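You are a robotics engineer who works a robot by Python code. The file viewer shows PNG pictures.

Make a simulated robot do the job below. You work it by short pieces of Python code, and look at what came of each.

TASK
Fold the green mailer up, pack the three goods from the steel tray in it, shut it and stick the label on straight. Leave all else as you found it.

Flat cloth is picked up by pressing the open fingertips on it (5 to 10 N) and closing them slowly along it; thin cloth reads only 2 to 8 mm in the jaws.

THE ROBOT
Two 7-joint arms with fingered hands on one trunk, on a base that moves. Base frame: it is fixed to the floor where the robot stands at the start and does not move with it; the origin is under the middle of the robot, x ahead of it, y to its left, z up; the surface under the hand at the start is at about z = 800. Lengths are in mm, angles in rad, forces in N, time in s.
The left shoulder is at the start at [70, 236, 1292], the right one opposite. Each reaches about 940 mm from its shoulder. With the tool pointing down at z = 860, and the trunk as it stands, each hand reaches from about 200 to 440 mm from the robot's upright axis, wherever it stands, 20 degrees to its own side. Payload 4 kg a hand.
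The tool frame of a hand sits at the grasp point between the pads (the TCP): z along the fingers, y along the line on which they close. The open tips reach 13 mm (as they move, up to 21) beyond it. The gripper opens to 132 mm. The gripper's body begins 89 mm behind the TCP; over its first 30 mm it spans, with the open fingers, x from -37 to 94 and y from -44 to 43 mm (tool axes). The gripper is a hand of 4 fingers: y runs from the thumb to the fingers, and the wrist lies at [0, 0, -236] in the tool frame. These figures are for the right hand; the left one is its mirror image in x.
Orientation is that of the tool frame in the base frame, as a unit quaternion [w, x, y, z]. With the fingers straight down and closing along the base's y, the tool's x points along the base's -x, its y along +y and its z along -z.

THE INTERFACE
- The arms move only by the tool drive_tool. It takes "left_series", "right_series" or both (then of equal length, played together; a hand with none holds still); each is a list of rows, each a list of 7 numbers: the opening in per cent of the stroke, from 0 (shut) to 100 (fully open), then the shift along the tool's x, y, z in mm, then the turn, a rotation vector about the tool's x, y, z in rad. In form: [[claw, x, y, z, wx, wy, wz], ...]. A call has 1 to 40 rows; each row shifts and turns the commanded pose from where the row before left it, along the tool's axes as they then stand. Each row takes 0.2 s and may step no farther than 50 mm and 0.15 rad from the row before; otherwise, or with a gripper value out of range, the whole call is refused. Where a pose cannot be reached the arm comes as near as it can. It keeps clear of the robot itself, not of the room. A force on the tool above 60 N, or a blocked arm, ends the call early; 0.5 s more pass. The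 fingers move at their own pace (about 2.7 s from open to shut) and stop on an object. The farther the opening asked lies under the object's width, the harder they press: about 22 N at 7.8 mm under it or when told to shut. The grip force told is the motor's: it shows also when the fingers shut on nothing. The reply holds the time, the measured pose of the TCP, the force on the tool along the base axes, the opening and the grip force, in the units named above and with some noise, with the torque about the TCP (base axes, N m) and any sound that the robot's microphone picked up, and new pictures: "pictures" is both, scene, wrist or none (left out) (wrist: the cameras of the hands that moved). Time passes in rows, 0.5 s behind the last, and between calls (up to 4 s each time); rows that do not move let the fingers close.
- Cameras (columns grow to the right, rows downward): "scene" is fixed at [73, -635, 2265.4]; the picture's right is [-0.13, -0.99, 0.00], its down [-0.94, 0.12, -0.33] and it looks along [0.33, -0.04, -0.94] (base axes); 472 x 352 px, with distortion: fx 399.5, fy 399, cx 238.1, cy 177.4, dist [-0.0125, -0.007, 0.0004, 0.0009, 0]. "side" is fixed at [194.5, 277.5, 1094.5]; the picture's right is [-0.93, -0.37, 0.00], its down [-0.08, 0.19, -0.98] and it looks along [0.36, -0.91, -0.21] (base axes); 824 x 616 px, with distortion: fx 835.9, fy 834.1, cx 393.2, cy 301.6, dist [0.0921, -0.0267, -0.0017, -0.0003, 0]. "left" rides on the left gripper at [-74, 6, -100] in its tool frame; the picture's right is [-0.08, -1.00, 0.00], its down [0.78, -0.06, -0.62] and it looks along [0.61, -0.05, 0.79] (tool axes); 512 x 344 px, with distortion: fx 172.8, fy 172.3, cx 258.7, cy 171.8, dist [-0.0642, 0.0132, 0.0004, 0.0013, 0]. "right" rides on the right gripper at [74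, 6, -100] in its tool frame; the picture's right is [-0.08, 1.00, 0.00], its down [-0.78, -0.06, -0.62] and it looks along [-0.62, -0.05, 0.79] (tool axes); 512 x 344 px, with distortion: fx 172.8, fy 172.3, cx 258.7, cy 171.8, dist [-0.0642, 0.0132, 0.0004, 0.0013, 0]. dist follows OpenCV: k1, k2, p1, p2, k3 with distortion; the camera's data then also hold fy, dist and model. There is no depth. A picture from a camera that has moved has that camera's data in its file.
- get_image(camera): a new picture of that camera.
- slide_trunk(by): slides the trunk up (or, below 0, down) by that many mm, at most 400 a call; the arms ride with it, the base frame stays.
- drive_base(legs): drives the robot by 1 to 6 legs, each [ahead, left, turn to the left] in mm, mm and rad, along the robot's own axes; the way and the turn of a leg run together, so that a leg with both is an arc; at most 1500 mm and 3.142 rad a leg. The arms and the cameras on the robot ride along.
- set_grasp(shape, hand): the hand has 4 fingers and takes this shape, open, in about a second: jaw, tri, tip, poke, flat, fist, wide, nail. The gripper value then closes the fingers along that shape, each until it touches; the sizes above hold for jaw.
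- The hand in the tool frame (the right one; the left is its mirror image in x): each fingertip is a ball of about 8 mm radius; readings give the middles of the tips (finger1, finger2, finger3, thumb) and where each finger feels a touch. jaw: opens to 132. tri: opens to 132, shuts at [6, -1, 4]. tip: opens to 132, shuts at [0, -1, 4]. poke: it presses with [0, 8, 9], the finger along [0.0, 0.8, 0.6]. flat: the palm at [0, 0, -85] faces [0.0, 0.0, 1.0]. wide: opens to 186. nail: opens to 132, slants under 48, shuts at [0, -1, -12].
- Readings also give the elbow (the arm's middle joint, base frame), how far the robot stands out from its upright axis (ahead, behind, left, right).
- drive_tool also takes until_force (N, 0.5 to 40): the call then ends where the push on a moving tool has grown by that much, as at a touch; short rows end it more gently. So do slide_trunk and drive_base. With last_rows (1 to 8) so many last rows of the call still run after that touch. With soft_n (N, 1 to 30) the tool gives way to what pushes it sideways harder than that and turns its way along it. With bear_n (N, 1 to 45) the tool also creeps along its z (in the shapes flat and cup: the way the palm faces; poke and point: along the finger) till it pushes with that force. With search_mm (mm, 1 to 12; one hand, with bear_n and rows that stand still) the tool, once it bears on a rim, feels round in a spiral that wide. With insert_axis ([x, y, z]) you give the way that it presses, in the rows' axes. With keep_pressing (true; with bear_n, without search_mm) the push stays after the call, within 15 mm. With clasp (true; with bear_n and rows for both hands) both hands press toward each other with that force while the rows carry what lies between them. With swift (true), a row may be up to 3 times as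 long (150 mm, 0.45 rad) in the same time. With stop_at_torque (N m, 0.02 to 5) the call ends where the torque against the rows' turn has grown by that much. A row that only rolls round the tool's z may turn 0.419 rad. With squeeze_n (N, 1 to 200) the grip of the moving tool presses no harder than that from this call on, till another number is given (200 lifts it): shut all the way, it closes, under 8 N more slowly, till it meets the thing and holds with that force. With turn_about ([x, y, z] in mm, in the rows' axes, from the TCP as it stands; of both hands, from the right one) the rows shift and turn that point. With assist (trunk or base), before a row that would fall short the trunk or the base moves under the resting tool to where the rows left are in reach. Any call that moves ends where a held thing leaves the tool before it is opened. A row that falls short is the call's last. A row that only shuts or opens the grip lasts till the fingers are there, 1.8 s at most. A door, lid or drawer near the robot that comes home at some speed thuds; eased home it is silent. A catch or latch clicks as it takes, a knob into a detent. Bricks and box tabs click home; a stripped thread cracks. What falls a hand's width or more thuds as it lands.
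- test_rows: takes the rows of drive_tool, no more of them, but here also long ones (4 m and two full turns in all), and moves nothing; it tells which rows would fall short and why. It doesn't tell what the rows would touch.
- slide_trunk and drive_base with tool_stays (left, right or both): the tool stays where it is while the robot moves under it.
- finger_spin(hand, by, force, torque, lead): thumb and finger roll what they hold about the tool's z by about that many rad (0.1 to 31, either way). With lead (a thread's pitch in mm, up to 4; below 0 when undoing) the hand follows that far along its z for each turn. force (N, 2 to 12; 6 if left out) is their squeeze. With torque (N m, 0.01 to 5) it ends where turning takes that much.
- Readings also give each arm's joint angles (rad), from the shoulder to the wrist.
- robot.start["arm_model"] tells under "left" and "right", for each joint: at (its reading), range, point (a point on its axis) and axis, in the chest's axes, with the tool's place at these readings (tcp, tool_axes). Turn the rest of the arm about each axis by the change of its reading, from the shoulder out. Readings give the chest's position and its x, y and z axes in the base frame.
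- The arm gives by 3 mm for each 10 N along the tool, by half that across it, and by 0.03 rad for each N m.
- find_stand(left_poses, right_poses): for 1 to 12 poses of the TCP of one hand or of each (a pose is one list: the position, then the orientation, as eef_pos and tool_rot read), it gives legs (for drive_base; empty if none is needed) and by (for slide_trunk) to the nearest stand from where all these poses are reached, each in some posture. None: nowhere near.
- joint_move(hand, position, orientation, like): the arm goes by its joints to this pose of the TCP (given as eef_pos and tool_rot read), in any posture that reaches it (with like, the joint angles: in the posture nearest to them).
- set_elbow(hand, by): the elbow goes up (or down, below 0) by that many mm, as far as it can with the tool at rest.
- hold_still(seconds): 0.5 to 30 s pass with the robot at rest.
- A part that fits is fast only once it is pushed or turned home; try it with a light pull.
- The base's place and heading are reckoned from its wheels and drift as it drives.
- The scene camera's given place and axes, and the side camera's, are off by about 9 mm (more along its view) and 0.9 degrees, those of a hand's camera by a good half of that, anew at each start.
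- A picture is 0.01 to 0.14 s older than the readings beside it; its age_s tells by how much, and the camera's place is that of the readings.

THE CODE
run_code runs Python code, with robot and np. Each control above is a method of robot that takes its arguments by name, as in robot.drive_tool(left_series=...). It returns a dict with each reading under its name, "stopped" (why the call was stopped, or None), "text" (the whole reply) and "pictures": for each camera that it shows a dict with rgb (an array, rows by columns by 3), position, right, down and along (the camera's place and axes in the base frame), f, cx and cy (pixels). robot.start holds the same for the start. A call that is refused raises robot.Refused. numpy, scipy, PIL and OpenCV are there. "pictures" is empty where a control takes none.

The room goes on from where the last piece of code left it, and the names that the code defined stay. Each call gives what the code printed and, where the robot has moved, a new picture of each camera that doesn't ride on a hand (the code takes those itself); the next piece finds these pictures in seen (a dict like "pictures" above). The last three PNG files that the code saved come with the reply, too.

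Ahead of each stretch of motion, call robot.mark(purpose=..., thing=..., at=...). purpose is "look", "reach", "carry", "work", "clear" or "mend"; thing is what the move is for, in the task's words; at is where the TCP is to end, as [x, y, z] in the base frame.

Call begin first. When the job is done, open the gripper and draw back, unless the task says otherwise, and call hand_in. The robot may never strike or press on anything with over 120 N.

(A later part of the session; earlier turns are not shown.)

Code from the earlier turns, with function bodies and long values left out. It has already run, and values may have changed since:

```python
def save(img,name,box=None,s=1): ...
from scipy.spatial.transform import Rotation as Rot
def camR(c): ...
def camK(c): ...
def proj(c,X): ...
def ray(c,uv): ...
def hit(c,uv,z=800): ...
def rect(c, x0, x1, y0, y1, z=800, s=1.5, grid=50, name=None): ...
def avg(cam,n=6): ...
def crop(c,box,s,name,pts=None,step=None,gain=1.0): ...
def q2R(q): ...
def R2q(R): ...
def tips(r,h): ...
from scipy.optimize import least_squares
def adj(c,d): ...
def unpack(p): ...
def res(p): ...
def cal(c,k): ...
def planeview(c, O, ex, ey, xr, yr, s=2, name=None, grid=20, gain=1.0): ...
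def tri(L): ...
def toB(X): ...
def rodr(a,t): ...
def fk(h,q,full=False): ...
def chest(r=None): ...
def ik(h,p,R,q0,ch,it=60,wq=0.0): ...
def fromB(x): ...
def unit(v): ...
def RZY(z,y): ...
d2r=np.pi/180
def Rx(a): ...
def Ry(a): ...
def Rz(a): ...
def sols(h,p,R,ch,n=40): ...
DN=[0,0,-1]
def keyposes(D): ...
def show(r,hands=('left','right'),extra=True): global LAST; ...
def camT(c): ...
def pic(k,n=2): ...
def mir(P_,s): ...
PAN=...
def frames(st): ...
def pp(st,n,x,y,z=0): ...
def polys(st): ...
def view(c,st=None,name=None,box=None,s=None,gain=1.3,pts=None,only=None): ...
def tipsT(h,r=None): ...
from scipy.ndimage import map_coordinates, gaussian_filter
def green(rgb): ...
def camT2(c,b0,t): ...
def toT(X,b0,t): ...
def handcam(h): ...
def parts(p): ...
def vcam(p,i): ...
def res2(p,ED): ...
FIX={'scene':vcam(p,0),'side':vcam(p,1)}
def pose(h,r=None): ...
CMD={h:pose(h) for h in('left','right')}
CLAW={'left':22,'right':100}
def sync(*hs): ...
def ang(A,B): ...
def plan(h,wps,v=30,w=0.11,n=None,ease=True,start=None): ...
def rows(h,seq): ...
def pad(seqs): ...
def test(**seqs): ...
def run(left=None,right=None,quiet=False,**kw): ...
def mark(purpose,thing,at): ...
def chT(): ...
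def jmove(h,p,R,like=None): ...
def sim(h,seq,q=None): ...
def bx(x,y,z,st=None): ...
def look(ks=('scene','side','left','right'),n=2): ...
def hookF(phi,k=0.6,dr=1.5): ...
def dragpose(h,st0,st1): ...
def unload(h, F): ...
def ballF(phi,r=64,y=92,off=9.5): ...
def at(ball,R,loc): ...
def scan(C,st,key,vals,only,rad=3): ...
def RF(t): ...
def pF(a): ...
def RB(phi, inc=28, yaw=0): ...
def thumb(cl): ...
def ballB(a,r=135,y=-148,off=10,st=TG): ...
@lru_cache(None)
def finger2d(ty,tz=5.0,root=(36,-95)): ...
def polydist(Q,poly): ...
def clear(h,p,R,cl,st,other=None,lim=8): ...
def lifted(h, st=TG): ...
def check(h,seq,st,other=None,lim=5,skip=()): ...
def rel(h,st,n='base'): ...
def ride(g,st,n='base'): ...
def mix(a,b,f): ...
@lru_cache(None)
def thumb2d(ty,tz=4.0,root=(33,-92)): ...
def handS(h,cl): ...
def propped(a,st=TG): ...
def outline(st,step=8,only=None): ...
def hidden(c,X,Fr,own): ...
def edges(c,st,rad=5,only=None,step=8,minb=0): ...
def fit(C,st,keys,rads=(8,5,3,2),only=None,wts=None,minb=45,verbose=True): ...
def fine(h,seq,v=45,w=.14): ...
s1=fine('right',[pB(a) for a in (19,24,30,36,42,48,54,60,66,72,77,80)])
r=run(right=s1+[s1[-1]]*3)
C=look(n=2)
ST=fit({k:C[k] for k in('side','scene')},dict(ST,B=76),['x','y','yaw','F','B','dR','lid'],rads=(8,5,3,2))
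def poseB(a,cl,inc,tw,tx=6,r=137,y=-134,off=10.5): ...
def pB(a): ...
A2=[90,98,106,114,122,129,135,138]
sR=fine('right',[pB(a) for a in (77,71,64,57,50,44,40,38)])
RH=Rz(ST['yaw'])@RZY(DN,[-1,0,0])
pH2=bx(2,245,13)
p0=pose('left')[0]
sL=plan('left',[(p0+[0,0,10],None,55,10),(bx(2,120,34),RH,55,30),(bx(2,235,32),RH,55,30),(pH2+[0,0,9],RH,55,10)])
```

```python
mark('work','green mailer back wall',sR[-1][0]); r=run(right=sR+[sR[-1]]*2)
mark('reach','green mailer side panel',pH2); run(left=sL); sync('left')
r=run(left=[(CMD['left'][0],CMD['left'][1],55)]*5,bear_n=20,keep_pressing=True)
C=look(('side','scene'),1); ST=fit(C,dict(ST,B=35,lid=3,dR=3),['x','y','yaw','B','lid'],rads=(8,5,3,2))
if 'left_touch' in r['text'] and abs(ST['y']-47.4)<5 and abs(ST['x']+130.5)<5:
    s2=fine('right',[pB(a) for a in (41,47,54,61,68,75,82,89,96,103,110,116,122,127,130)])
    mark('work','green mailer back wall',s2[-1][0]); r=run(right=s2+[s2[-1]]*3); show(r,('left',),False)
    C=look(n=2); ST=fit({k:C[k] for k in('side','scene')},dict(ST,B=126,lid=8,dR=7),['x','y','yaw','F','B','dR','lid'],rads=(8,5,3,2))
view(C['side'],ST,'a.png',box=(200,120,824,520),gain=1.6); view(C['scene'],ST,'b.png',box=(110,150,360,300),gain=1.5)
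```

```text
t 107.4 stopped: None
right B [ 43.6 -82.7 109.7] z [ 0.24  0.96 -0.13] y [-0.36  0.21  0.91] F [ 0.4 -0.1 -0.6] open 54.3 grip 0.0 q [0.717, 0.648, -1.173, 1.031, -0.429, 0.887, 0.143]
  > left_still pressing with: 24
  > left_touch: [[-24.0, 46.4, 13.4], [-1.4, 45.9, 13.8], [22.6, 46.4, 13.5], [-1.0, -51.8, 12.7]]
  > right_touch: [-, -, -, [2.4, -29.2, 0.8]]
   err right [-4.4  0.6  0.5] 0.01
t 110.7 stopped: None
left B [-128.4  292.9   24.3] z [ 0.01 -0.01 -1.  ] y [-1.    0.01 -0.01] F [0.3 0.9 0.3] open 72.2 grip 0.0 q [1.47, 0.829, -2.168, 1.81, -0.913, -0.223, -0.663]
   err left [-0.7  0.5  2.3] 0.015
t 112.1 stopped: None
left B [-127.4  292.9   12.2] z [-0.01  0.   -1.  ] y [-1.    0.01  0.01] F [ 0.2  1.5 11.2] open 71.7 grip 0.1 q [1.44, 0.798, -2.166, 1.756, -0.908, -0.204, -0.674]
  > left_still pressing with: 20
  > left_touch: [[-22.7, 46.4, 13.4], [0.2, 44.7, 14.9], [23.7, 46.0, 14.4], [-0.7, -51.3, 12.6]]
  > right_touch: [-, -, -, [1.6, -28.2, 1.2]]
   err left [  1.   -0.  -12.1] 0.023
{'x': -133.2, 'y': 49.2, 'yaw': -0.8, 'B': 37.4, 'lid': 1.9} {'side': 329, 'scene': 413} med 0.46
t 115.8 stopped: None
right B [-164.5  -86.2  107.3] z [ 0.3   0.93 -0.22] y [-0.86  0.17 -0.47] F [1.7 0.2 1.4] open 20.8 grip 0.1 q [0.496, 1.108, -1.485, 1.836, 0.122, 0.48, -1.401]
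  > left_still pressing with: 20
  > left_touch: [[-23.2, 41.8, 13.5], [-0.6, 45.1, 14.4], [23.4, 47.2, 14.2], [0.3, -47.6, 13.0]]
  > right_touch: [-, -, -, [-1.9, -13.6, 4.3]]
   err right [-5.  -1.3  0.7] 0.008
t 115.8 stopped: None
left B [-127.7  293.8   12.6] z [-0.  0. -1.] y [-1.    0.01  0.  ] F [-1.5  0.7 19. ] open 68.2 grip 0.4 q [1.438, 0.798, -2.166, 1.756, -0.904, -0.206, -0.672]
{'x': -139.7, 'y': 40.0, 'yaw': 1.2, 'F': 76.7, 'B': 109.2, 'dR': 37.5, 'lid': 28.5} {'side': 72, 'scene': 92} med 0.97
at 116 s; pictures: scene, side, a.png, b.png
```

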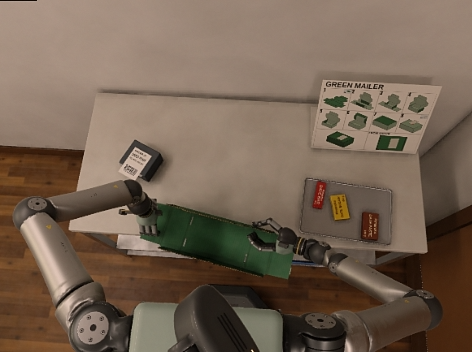

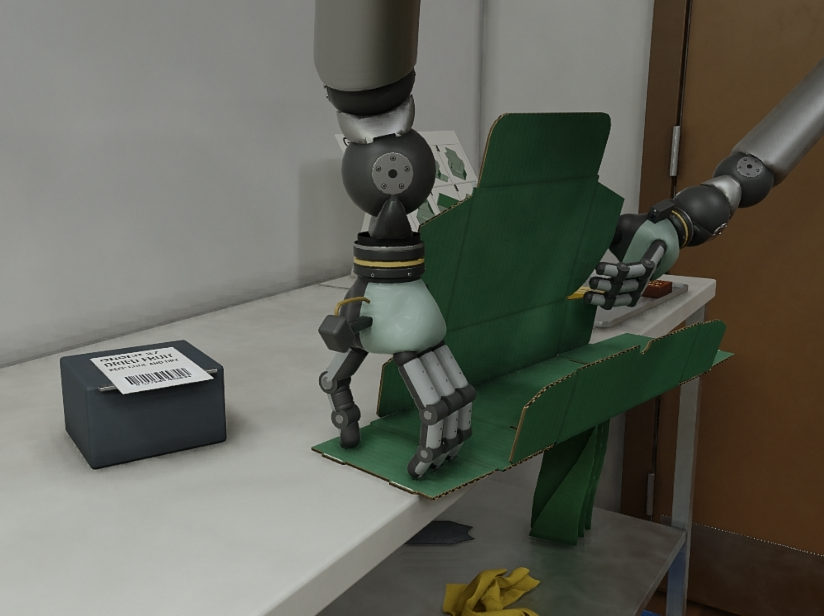

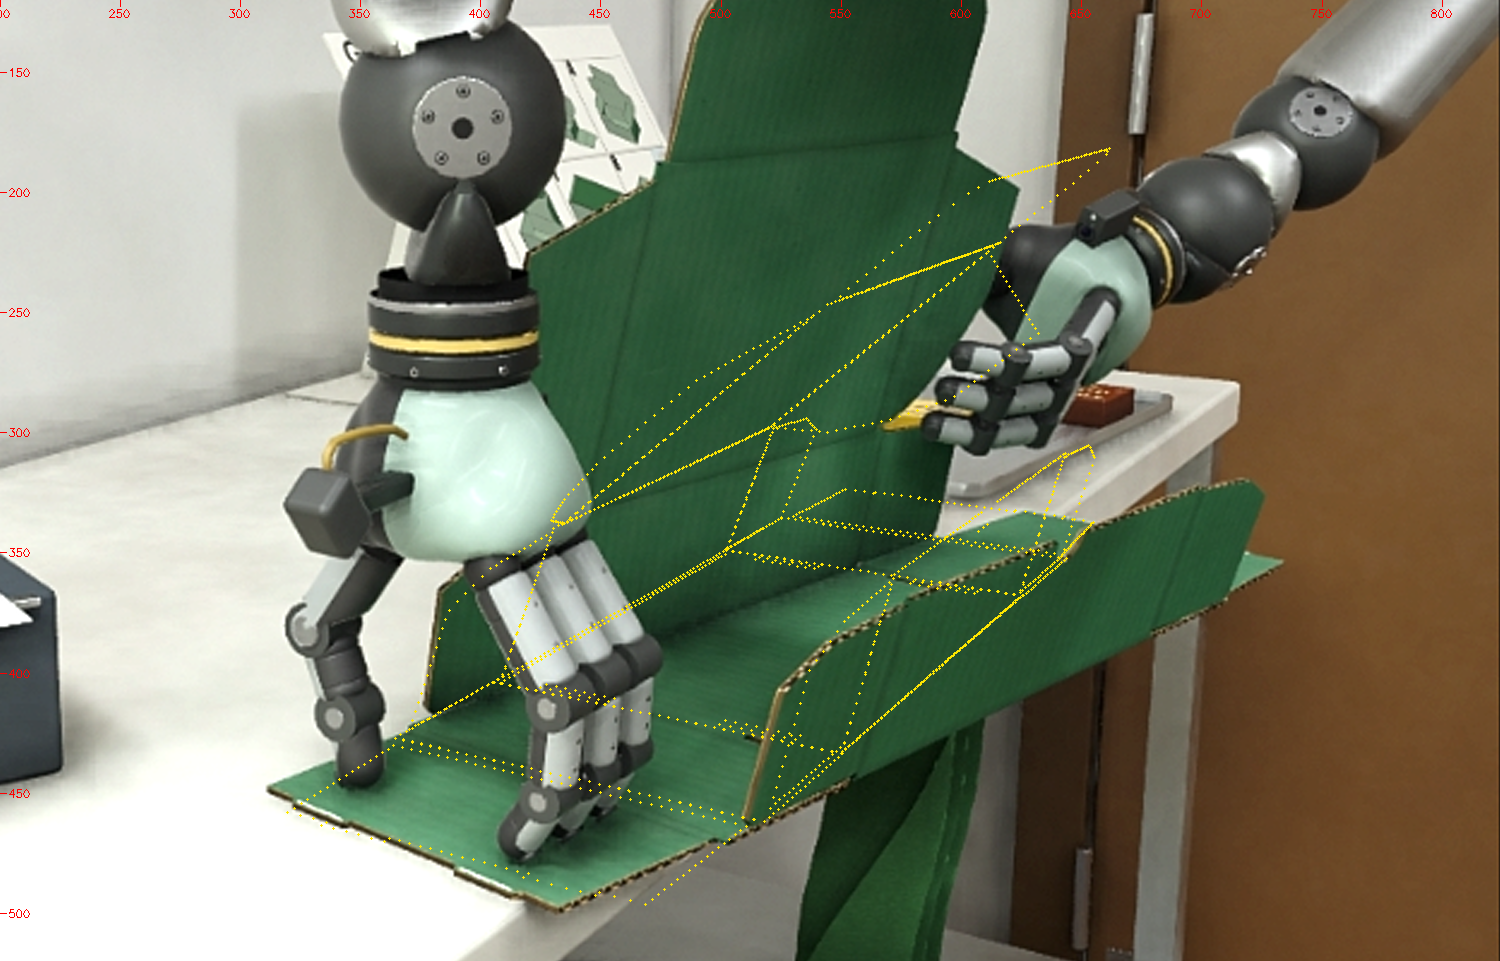

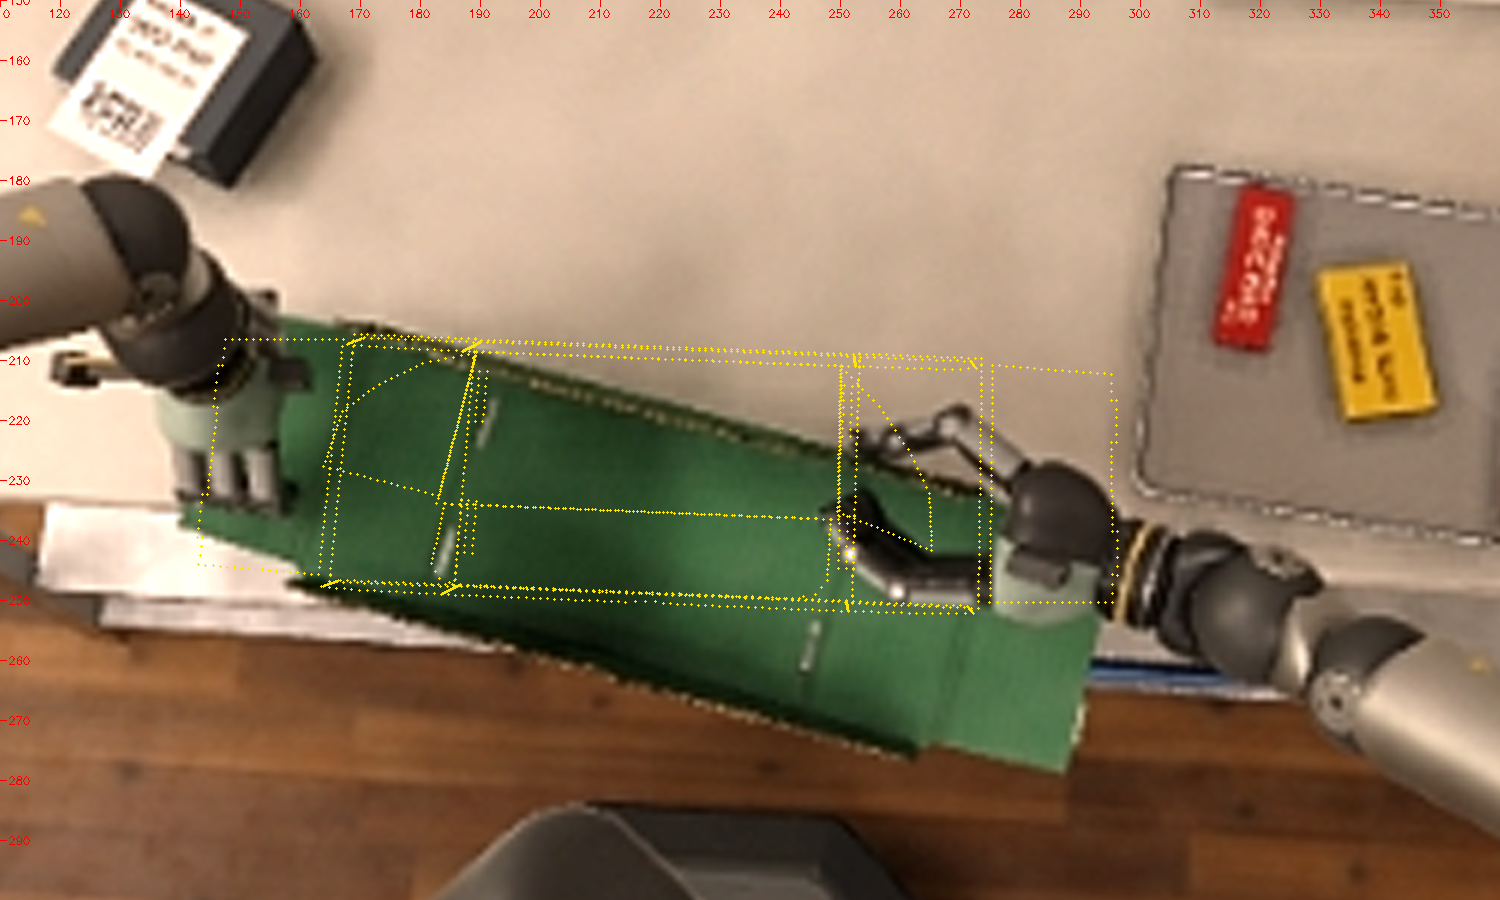

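```python
g={'x':-182,'y':54,'yaw':-12,'F':75,'B':98,'lid':7,'dR':7}
ST=fit({k:C[k] for k in('side','scene')},g,['x','y','yaw','F','B','dR','lid','roll','pitch','z'],rads=(8,5,3,2))
R_,t_=frames(ST)['dR']; print('thumb on flap',(tipsT('right')-t_)@R_); R_,t_=frames(ST)['base']; print('left tips',(tipsT('left')-t_)@R_)
view(C['side'],ST,'a.png',box=(200,90,824,520),gain=1.6); view(C['scene'],ST,'b.png',box=(110,150,360,300),gain=1.5); view(C['right'],ST,'c.png')
```

```text
{'x': -182.7, 'y': 50.3, 'yaw': -11.6, 'F': 74.8, 'B': 100.8, 'dR': 1.7, 'lid': 3.3, 'roll': 0.1, 'pitch': 0.2, 'z': 1.9} {'side': 303, 'scene': 250} med 0.32
thumb on flap [[ 162.52 -131.46   22.7 ]
 [ 184.94 -125.64   26.98]
 [ 206.72 -120.12   33.57]
 [ 194.61 -125.59  -12.06]]
left tips [[-39.48 264.08   4.53]
 [-38.85 240.57   4.76]
 [-34.94 218.61   5.59]
 [ 48.26 257.86   6.6 ]]
at 116 s; pictures: a.png, b.png, c.png
```

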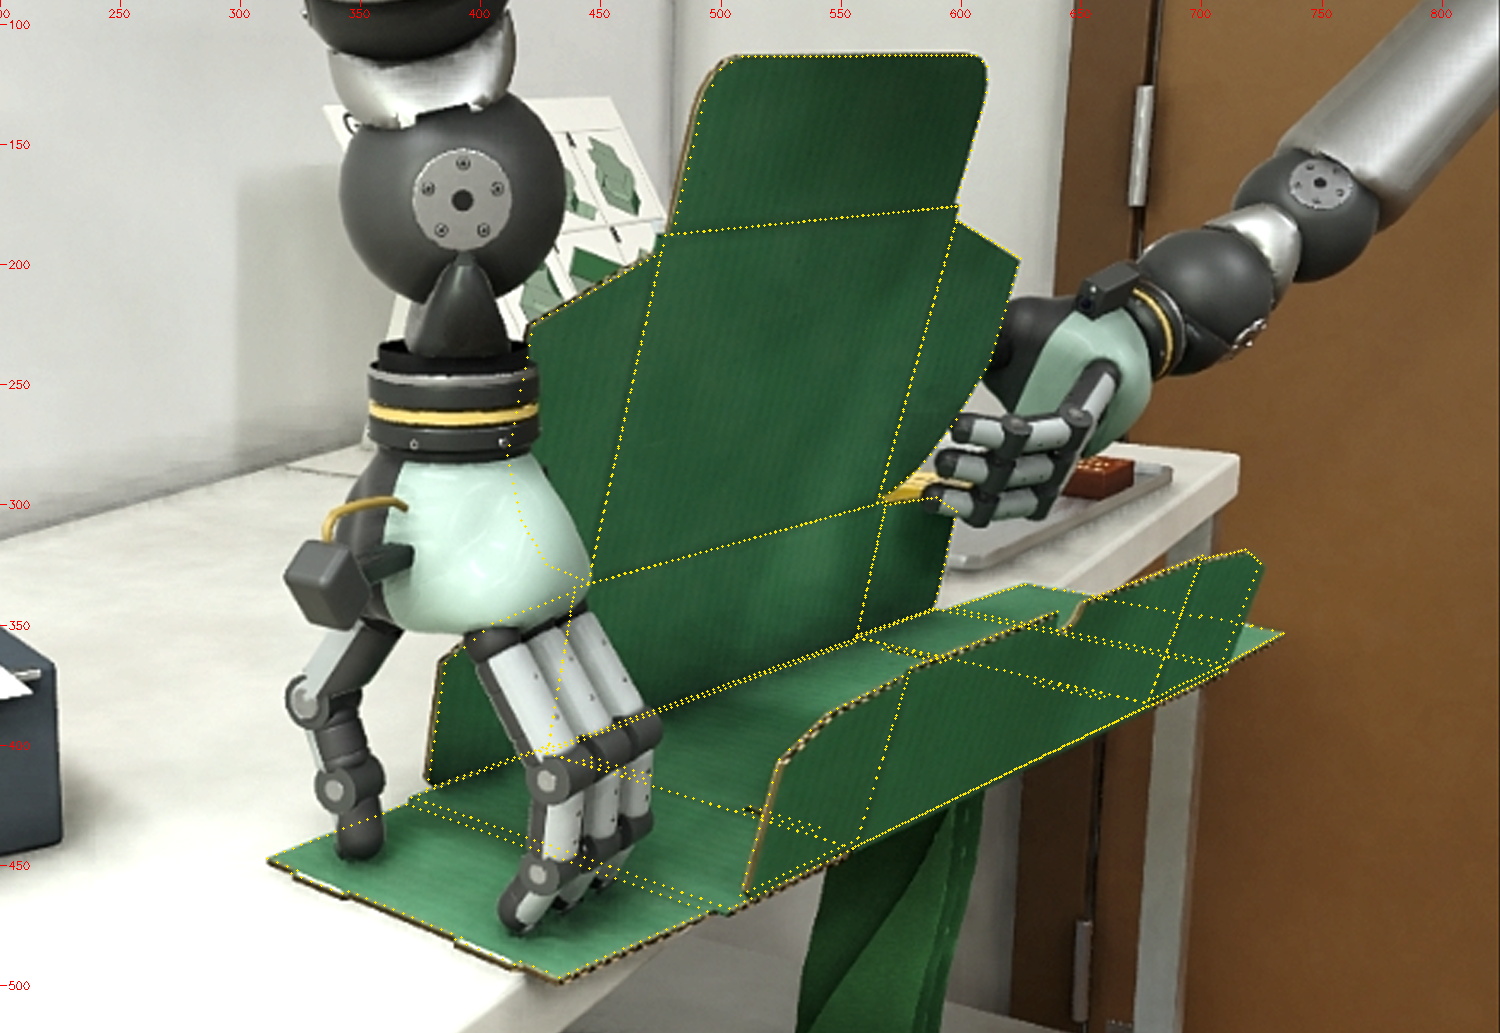

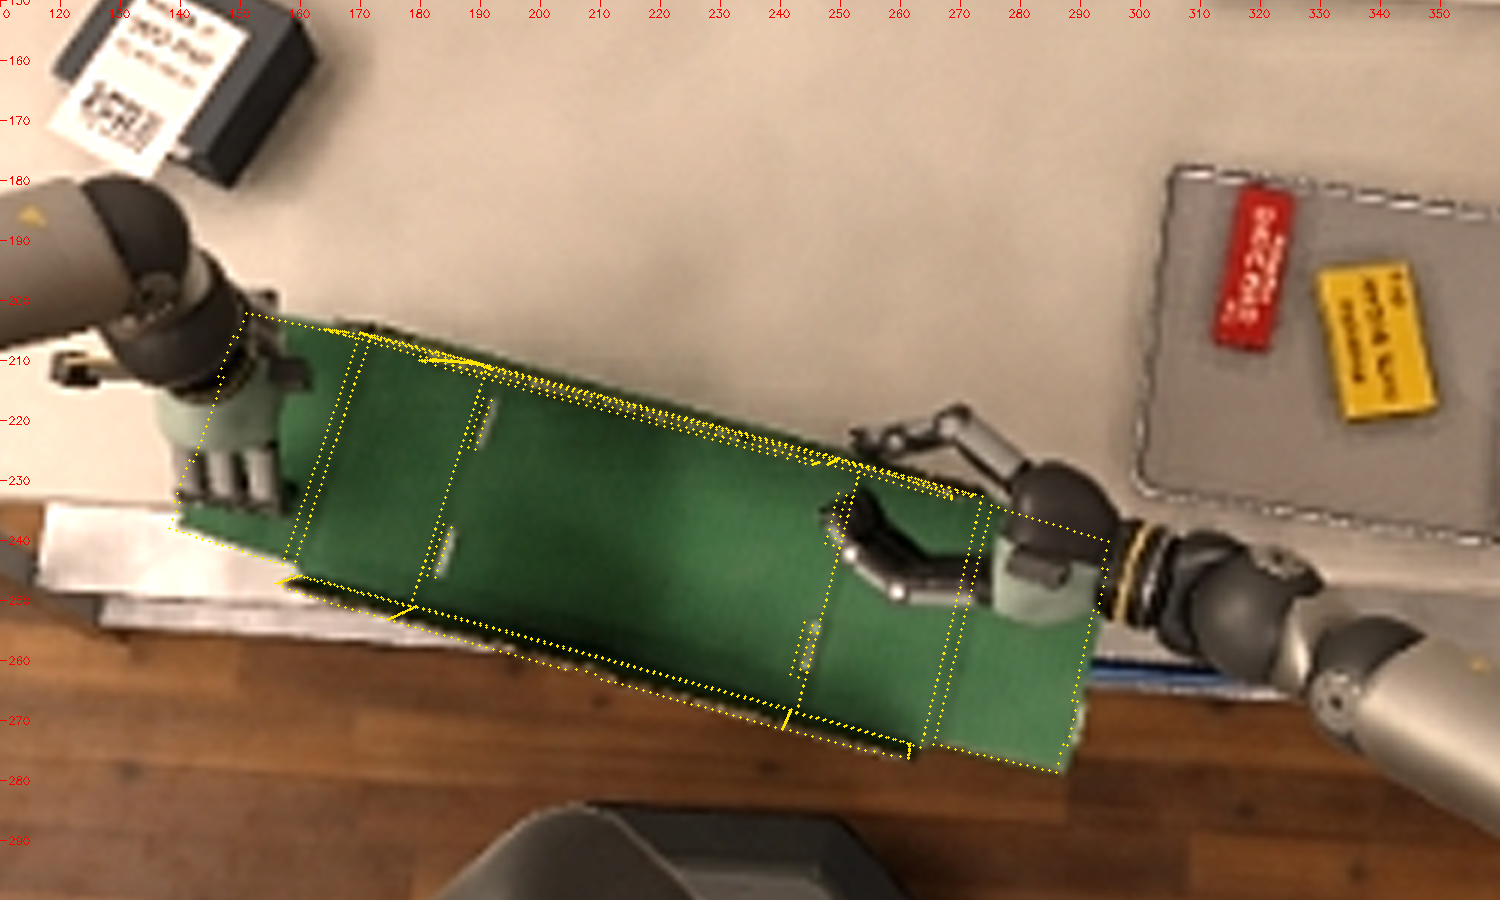

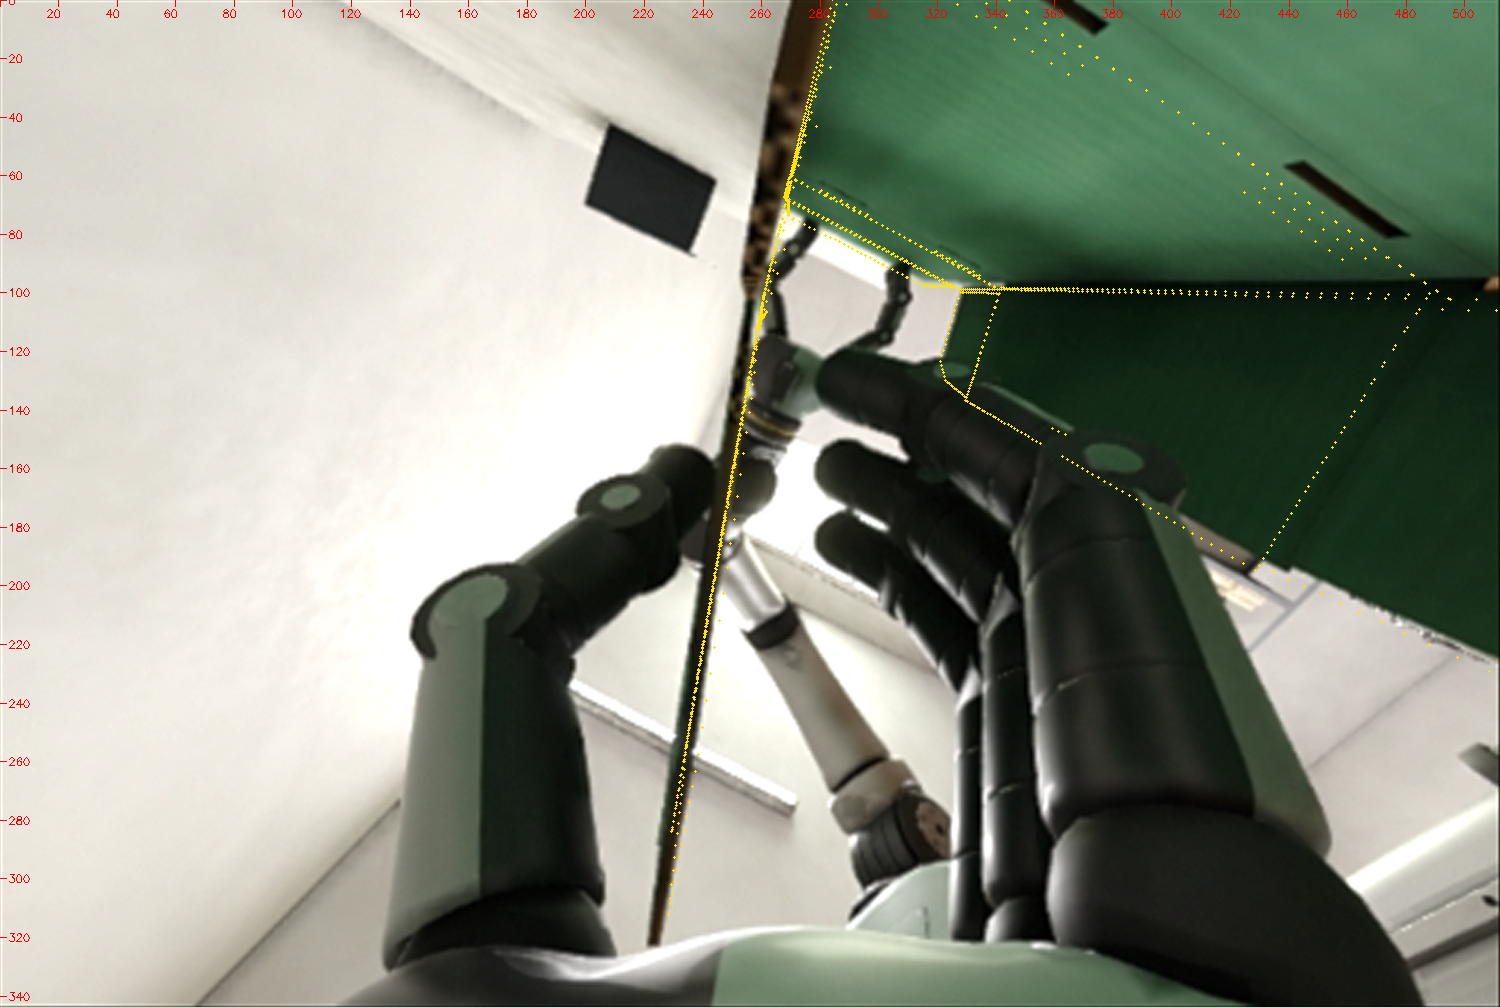

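```python
ST.update(roll=0,pitch=0,z=0)
def pB2(a): return poseB(a,np.interp(a,[103,120],[16,20]),np.interp(a,[103,137],[8,4]),np.interp(a,[103,125],[-10,8]),np.interp(a,[103,137],[-22,-30]),r=np.interp(a,[103,137],[117,116]),y=-127)
sync('right'); A2=[104,109,115,121,127,132,136]
s2=[pB2(a) for a in A2]; print(s2[0][0]-CMD['right'][0],ang(s2[0][1],CMD['right'][1]))
check('right',s2,[dict(ST,B=a-2,lid=4) for a in A2],lim=14); check('left',[(pose('left')[0],pose('left')[1],55)]*7,[dict(ST,B=a-2,lid=5) for a in A2],lim=15,skip=('table','-iL','-sL','-oL'))
test(right=s2)
```

```text
[-4.02  1.56  0.18] 0.18530611844674535
right clearances {'thtip-dR': (-0.6, 1), 'thd-dR': (2.5, 1), 'f3p-eFR': (5.6, 6), 'f3m-eFR': (6.9, 6), 'thtip-lid': (8.7, 1), 'box-dR': (9.2, 6), 'f2p-eFR': (9.5, 6), 'thm-dR': (10.7, 0), 'palm-dR': (12.0, 6)}
left clearances {}
7 rows: every row is in reach
at 116 s; pictures: scene, side
```

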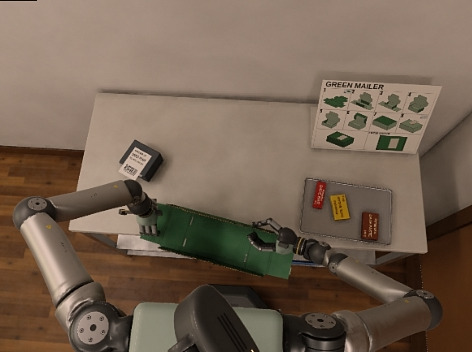

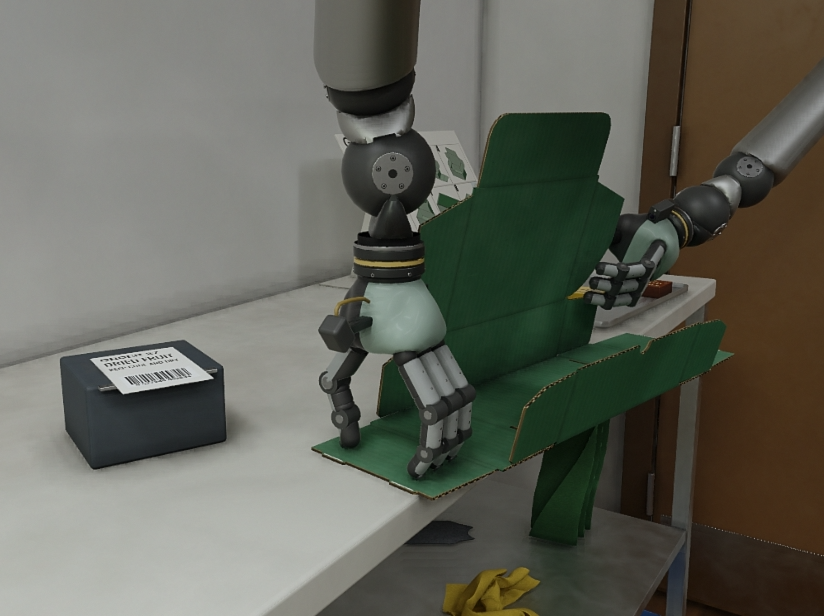

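```python
mark('work','green mailer back wall',s2[-1][0])
sync('left'); r=run(left=[(CMD['left'][0],CMD['left'][1],55)]*4,bear_n=35,keep_pressing=True)
s=fine('right',[pB2(a) for a in (104,108,113,118)]); r=run(right=s+[s[-1]]*3)
C=look(('side','scene'),1); st=fit(C,dict(ST,B=116),['x','y','yaw','B','lid','dR'],rads=(8,5,3,2))
if abs(st['yaw']-ST['yaw'])<2.5:
    ST=st; s=fine('right',[pB2(a) for a in (122,127,131,134)]); r=run(right=s+[s[-1]]*3); show(r,('left',),False)
    C=look(n=1); st=fit({k:C[k] for k in('side','scene')},dict(ST,B=131),['x','y','yaw','B','lid','dR'],rads=(8,5,3,2))
ST=st
view(C['side'],ST,'a.png',box=(200,90,824,520),gain=1.6); view(C['scene'],ST,'b.png',box=(110,150,360,300),gain=1.5)
```

```text
t 116.9 stopped: None
left B [-127.   293.4   11.7] z [-0.01 -0.   -1.  ] y [-1.    0.01  0.01] F [-2.2  1.6 32.2] open 68.2 grip 0.2 q [1.435, 0.792, -2.162, 1.744, -0.904, -0.195, -0.679]
  > left_still pressing with: 35
  > left_touch: [[-23.2, 43.7, 14.0], [-0.4, 46.4, 14.0], [22.3, 48.4, 13.4], [0.3, -47.1, 13.8]]
  > right_touch: [-, -, -, [-2.1, -11.9, 3.3]]
   err left [ 0.7 -0.4 -0.9] 0.006
t 119.2 stopped: None
right B [-195.4  -79.7   96.5] z [ 0.48  0.81 -0.33] y [-0.83  0.29 -0.48] F [ 1.4 -0.   0.7] open 25.3 grip 0.1 q [0.353, 1.138, -1.508, 2.021, 0.295, 0.134, -1.48]
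  > left_still pressing with: 35
  > left_touch: [[-22.6, 42.2, 13.5], [-0.6, 46.7, 14.1], [23.6, 47.6, 14.6], [-0.9, -46.4, 12.3]]
  > right_touch: [-, -, -, [0.4, -15.0, 3.7]]
   err right [ 1.2 -2.2 -0.8] 0.008
{'x': -181.4, 'y': 45.4, 'yaw': -11.8, 'B': 115.9, 'lid': 4.0, 'dR': 2.3} {'side': 278, 'scene': 259} med 0.48
t 120.7 stopped: None
right B [-218.4  -75.7   74.7] z [ 0.56  0.77 -0.3 ] y [-0.73  0.29 -0.62] F [0.3 0.1 1.4] open 26.3 grip 0.0 q [0.267, 1.079, -1.585, 1.986, 0.503, 0.124, -1.721]
  > left_still pressing with: 35
  > left_touch: [[-23.9, 43.5, 14.2], [-0.6, 46.0, 13.4], [23.3, 47.8, 13.8], [-0.2, -46.8, 12.5]]
  > right_touch: [-, -, -, [1.7, -14.1, 2.9]]
   err right [ 2.8  0.6 -1.8] 0.006
t 120.7 stopped: None
left B [-126.8  293.3   11.7] z [-0.01 -0.   -1.  ] y [-1.    0.01  0.01] F [-2.4  1.7 34.6] open 68.2 grip 0.1 q [1.435, 0.791, -2.162, 1.74, -0.904, -0.194, -0.679]
{'x': -181.2, 'y': 45.4, 'yaw': -11.8, 'B': 131.9, 'lid': 3.7, 'dR': 1.3} {'side': 272, 'scene': 225} med 0.42
at 121 s; pictures: scene, side, a.png, b.png
```

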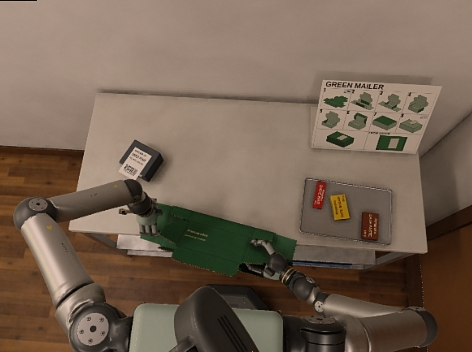

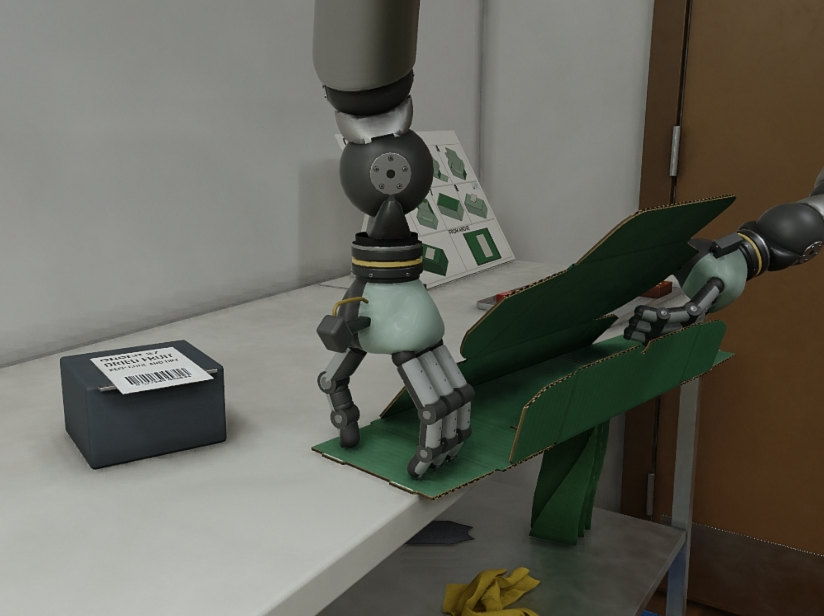

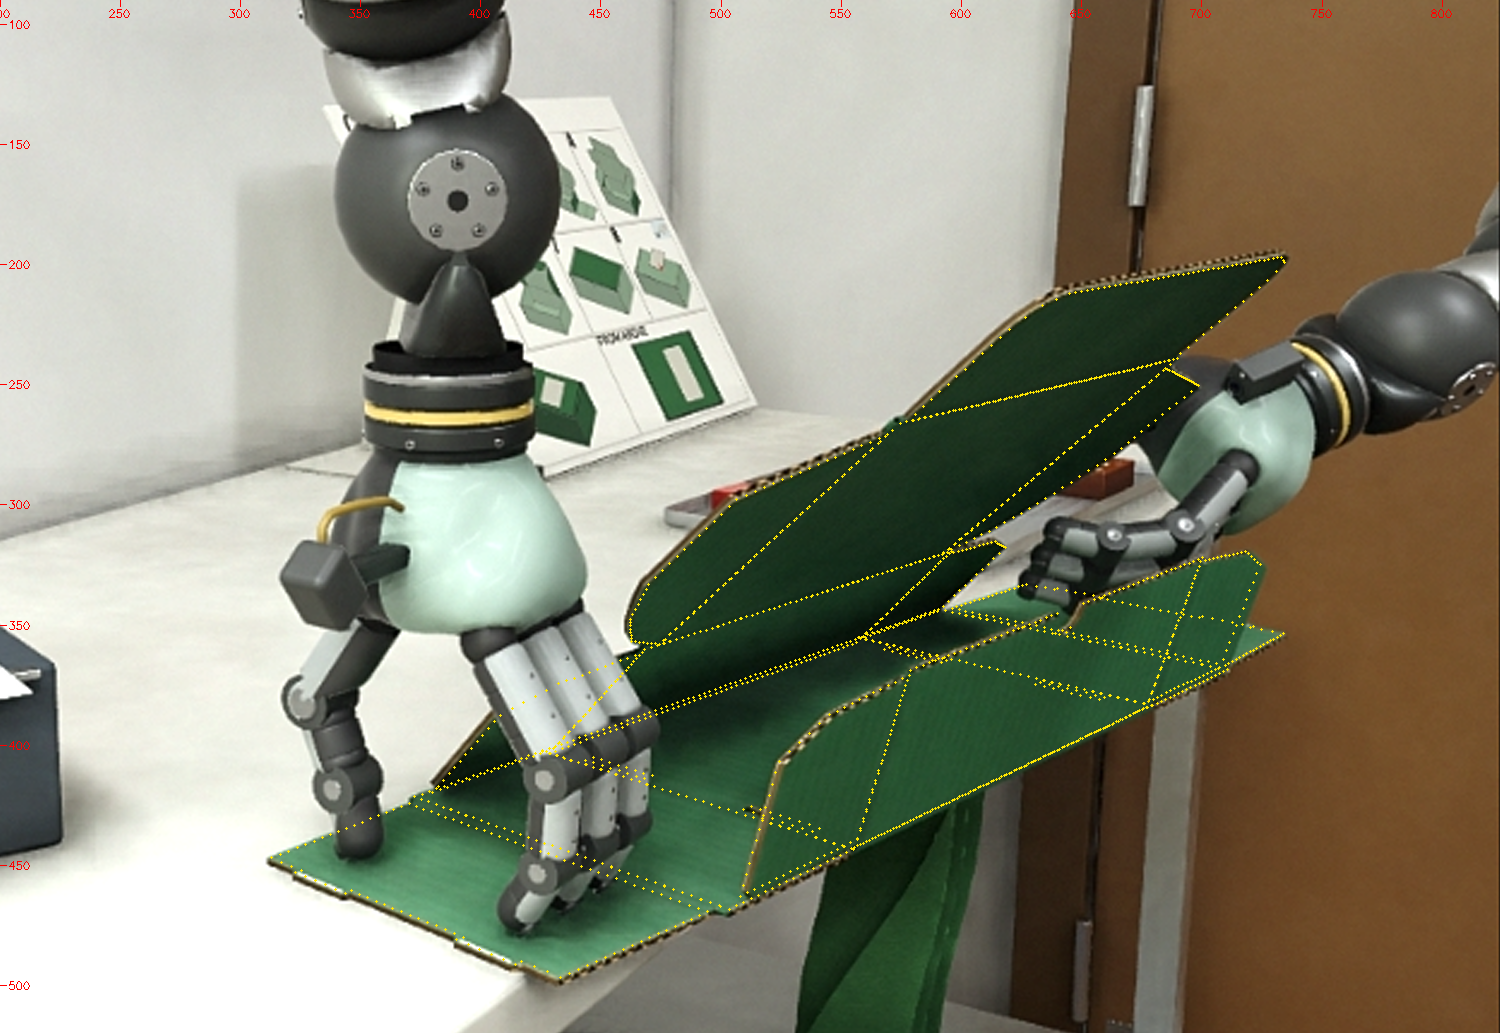

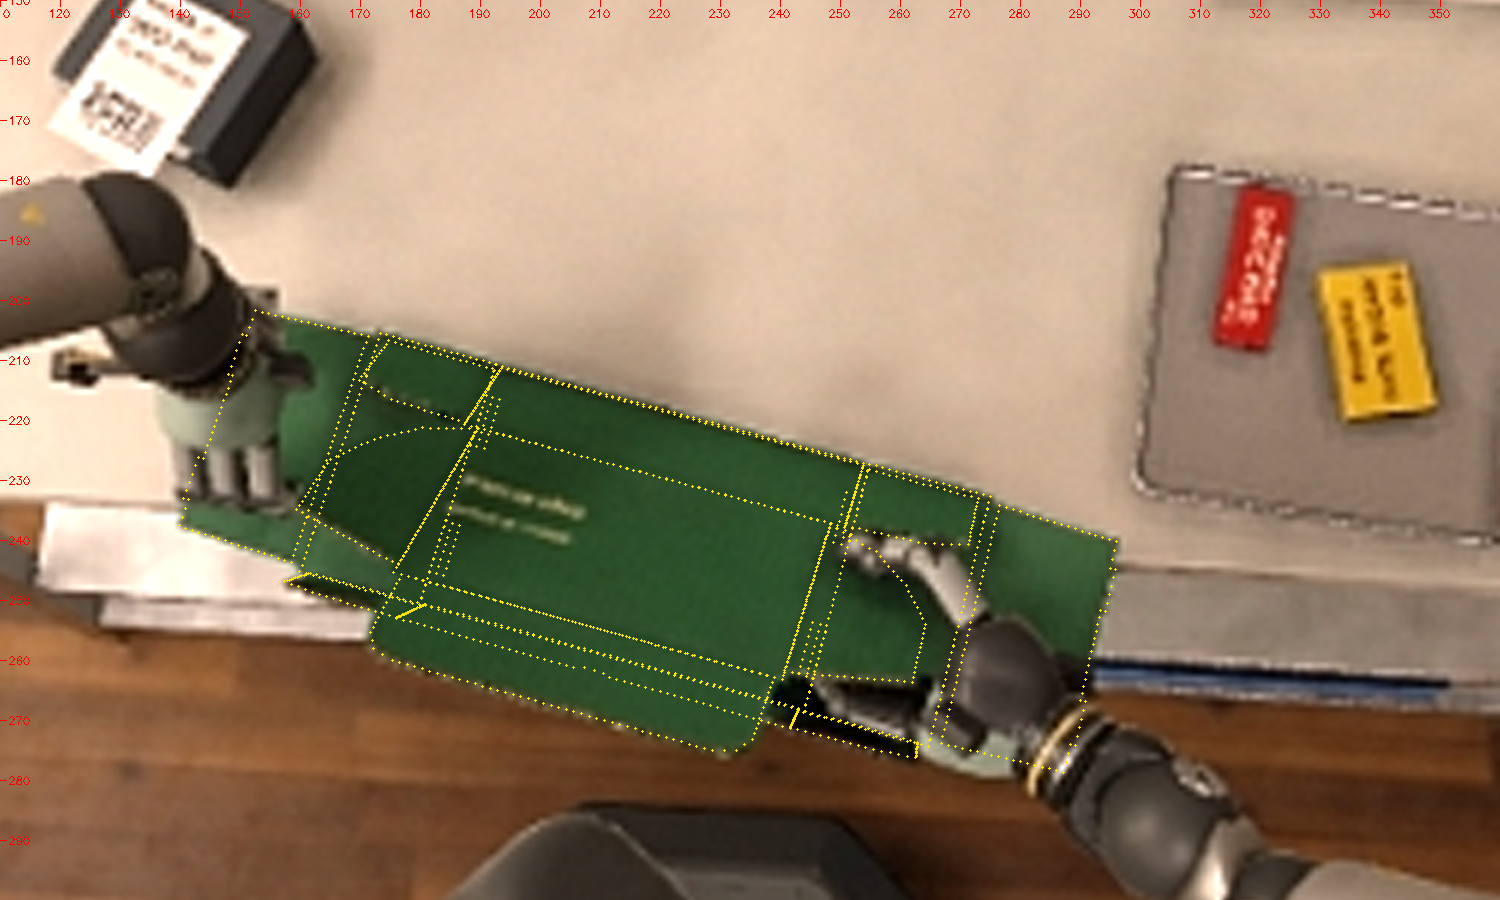

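```python
def pB3(a): return poseB(a,20,4,8,-30,r=116,y=-127)
for a in (138,141):
    s=fine('right',[pB3(a)]); r=run(right=s+[s[-1]]*3)
    F=np.array(r['right_mean force'])
    C=look(('side','scene'),1); st=fit(C,dict(ST,B=a-3),['x','y','yaw','B','lid','dR','eBL'],rads=(5,3,2)); ST=st
    if np.linalg.norm(F)>3.5: break
r=robot.hold_still(seconds=1.5); show(r,('right',),False)
```

```text
t 121.6 stopped: None
right B [-224.4  -75.4   68. ] z [ 0.59  0.76 -0.29] y [-0.69  0.28 -0.68] F [ 1.  -0.4  1.8] open 25.7 grip 0.1 q [0.234, 1.052, -1.595, 1.96, 0.562, 0.14, -1.803]
  > left_still pressing with: 35
  > left_touch: [[-24.6, 43.1, 14.4], [0.4, 46.5, 14.5], [22.7, 47.9, 13.5], [-1.1, -47.4, 12.9]]
  > right_touch: [-, -, -, [1.0, -15.7, 3.9]]
   err right [ 1.5  0.1 -1.9] 0.005
{'x': -181.3, 'y': 45.4, 'yaw': -11.8, 'B': 135.3, 'lid': 3.7, 'dR': 1.4, 'eBL': -0.3} {'side': 274, 'scene': 245} med 0.44
t 122.5 stopped: None
right B [-227.9  -76.1   63.8] z [ 0.6   0.76 -0.26] y [-0.65  0.27 -0.71] F [ 1.  -0.5  2.8] open 25.7 grip 0.0 q [0.211, 1.028, -1.599, 1.925, 0.606, 0.175, -1.855]
  > left_still pressing with: 35
  > left_touch: [[-24.2, 42.8, 13.8], [-0.1, 46.1, 14.5], [23.0, 48.7, 14.1], [-1.1, -47.2, 12.7]]
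  > right_touch: [-, -, -, [0.6, -16.1, 4.7]]
   err right [ 1.6 -1.3 -0.9] 0.003
{'x': -181.6, 'y': 45.2, 'yaw': -11.8, 'B': 137.0, 'lid': 4.6, 'dR': 3.1, 'eBL': -1.5} {'side': 293, 'scene': 229} med 0.41
t 124.0 stopped: None
right B [-228.1  -75.6   63.3] z [ 0.6   0.76 -0.26] y [-0.65  0.27 -0.71] F [ 1.8 -0.2  2.3] open 25.9 grip 0.0 q [0.213, 1.028, -1.6, 1.925, 0.604, 0.175, -1.855]
at 124 s; pictures: scene, side
```

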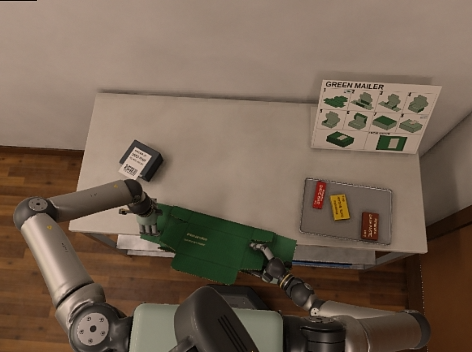

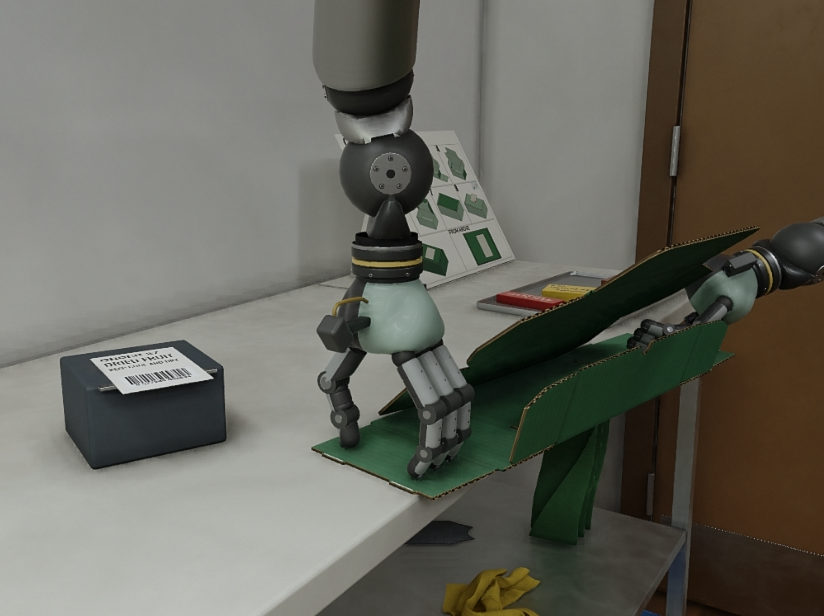

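```python
def pB4(a):
    f=np.interp(a,[80,125],[1,0]); return poseB(a,20+4*f,4*(1-f),8*(1-f),-30+22*f,r=116+10*f,y=-127-6*f,off=10.5)
s=fine('right',[pB4(a) for a in (136,130,122,114,106,98,90,83,76,71,68)])
check('right',s,dict(ST,B=76),lim=3,skip=('dR','lid','tuck','eBR')); test(right=s)
r=run(right=s+[s[-1]]*3)
C=look(n=2); ST=fit({k:C[k] for k in('side','scene')},dict(ST,B=75,lid=2,dR=1,eBL=0),['x','y','yaw','F','B','lid','dR'],rads=(8,5,3,2))
R_,t_=frames(ST)['dR']; print((tipsT('right')-t_)@R_)
view(C['side'],ST,'a.png',box=(200,60,824,520),gain=1.6)
```

```text
right clearances {}
13 rows: every row is in reach
t 127.3 stopped: None
right B [ -98.1 -111.9  119.8] z [ 0.15  0.98 -0.13] y [-0.91  0.19  0.38] F [-0.2  0.  -0.1] open 30.3 grip 0.0 q [0.585, 0.984, -1.332, 1.517, -0.159, 0.836, -0.532]
  > left_still pressing with: 35
  > left_touch: [[-24.6, 43.1, 14.0], [0.2, 45.9, 14.3], [23.2, 47.7, 13.7], [-0.6, -46.6, 12.6]]
   err right [ 2.1 -0.2 -2.2] 0.003
{'x': -181.3, 'y': 45.0, 'yaw': -11.8, 'F': 74.5, 'B': 66.6, 'lid': 2.1, 'dR': 2.2} {'side': 323, 'scene': 280} med 0.36
[[ 180.52 -136.62   36.26]
 [ 203.32 -132.97   35.39]
 [ 225.99 -128.91   36.15]
 [ 202.55 -132.32  -12.72]]
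at 127 s; pictures: scene, side, a.png
```

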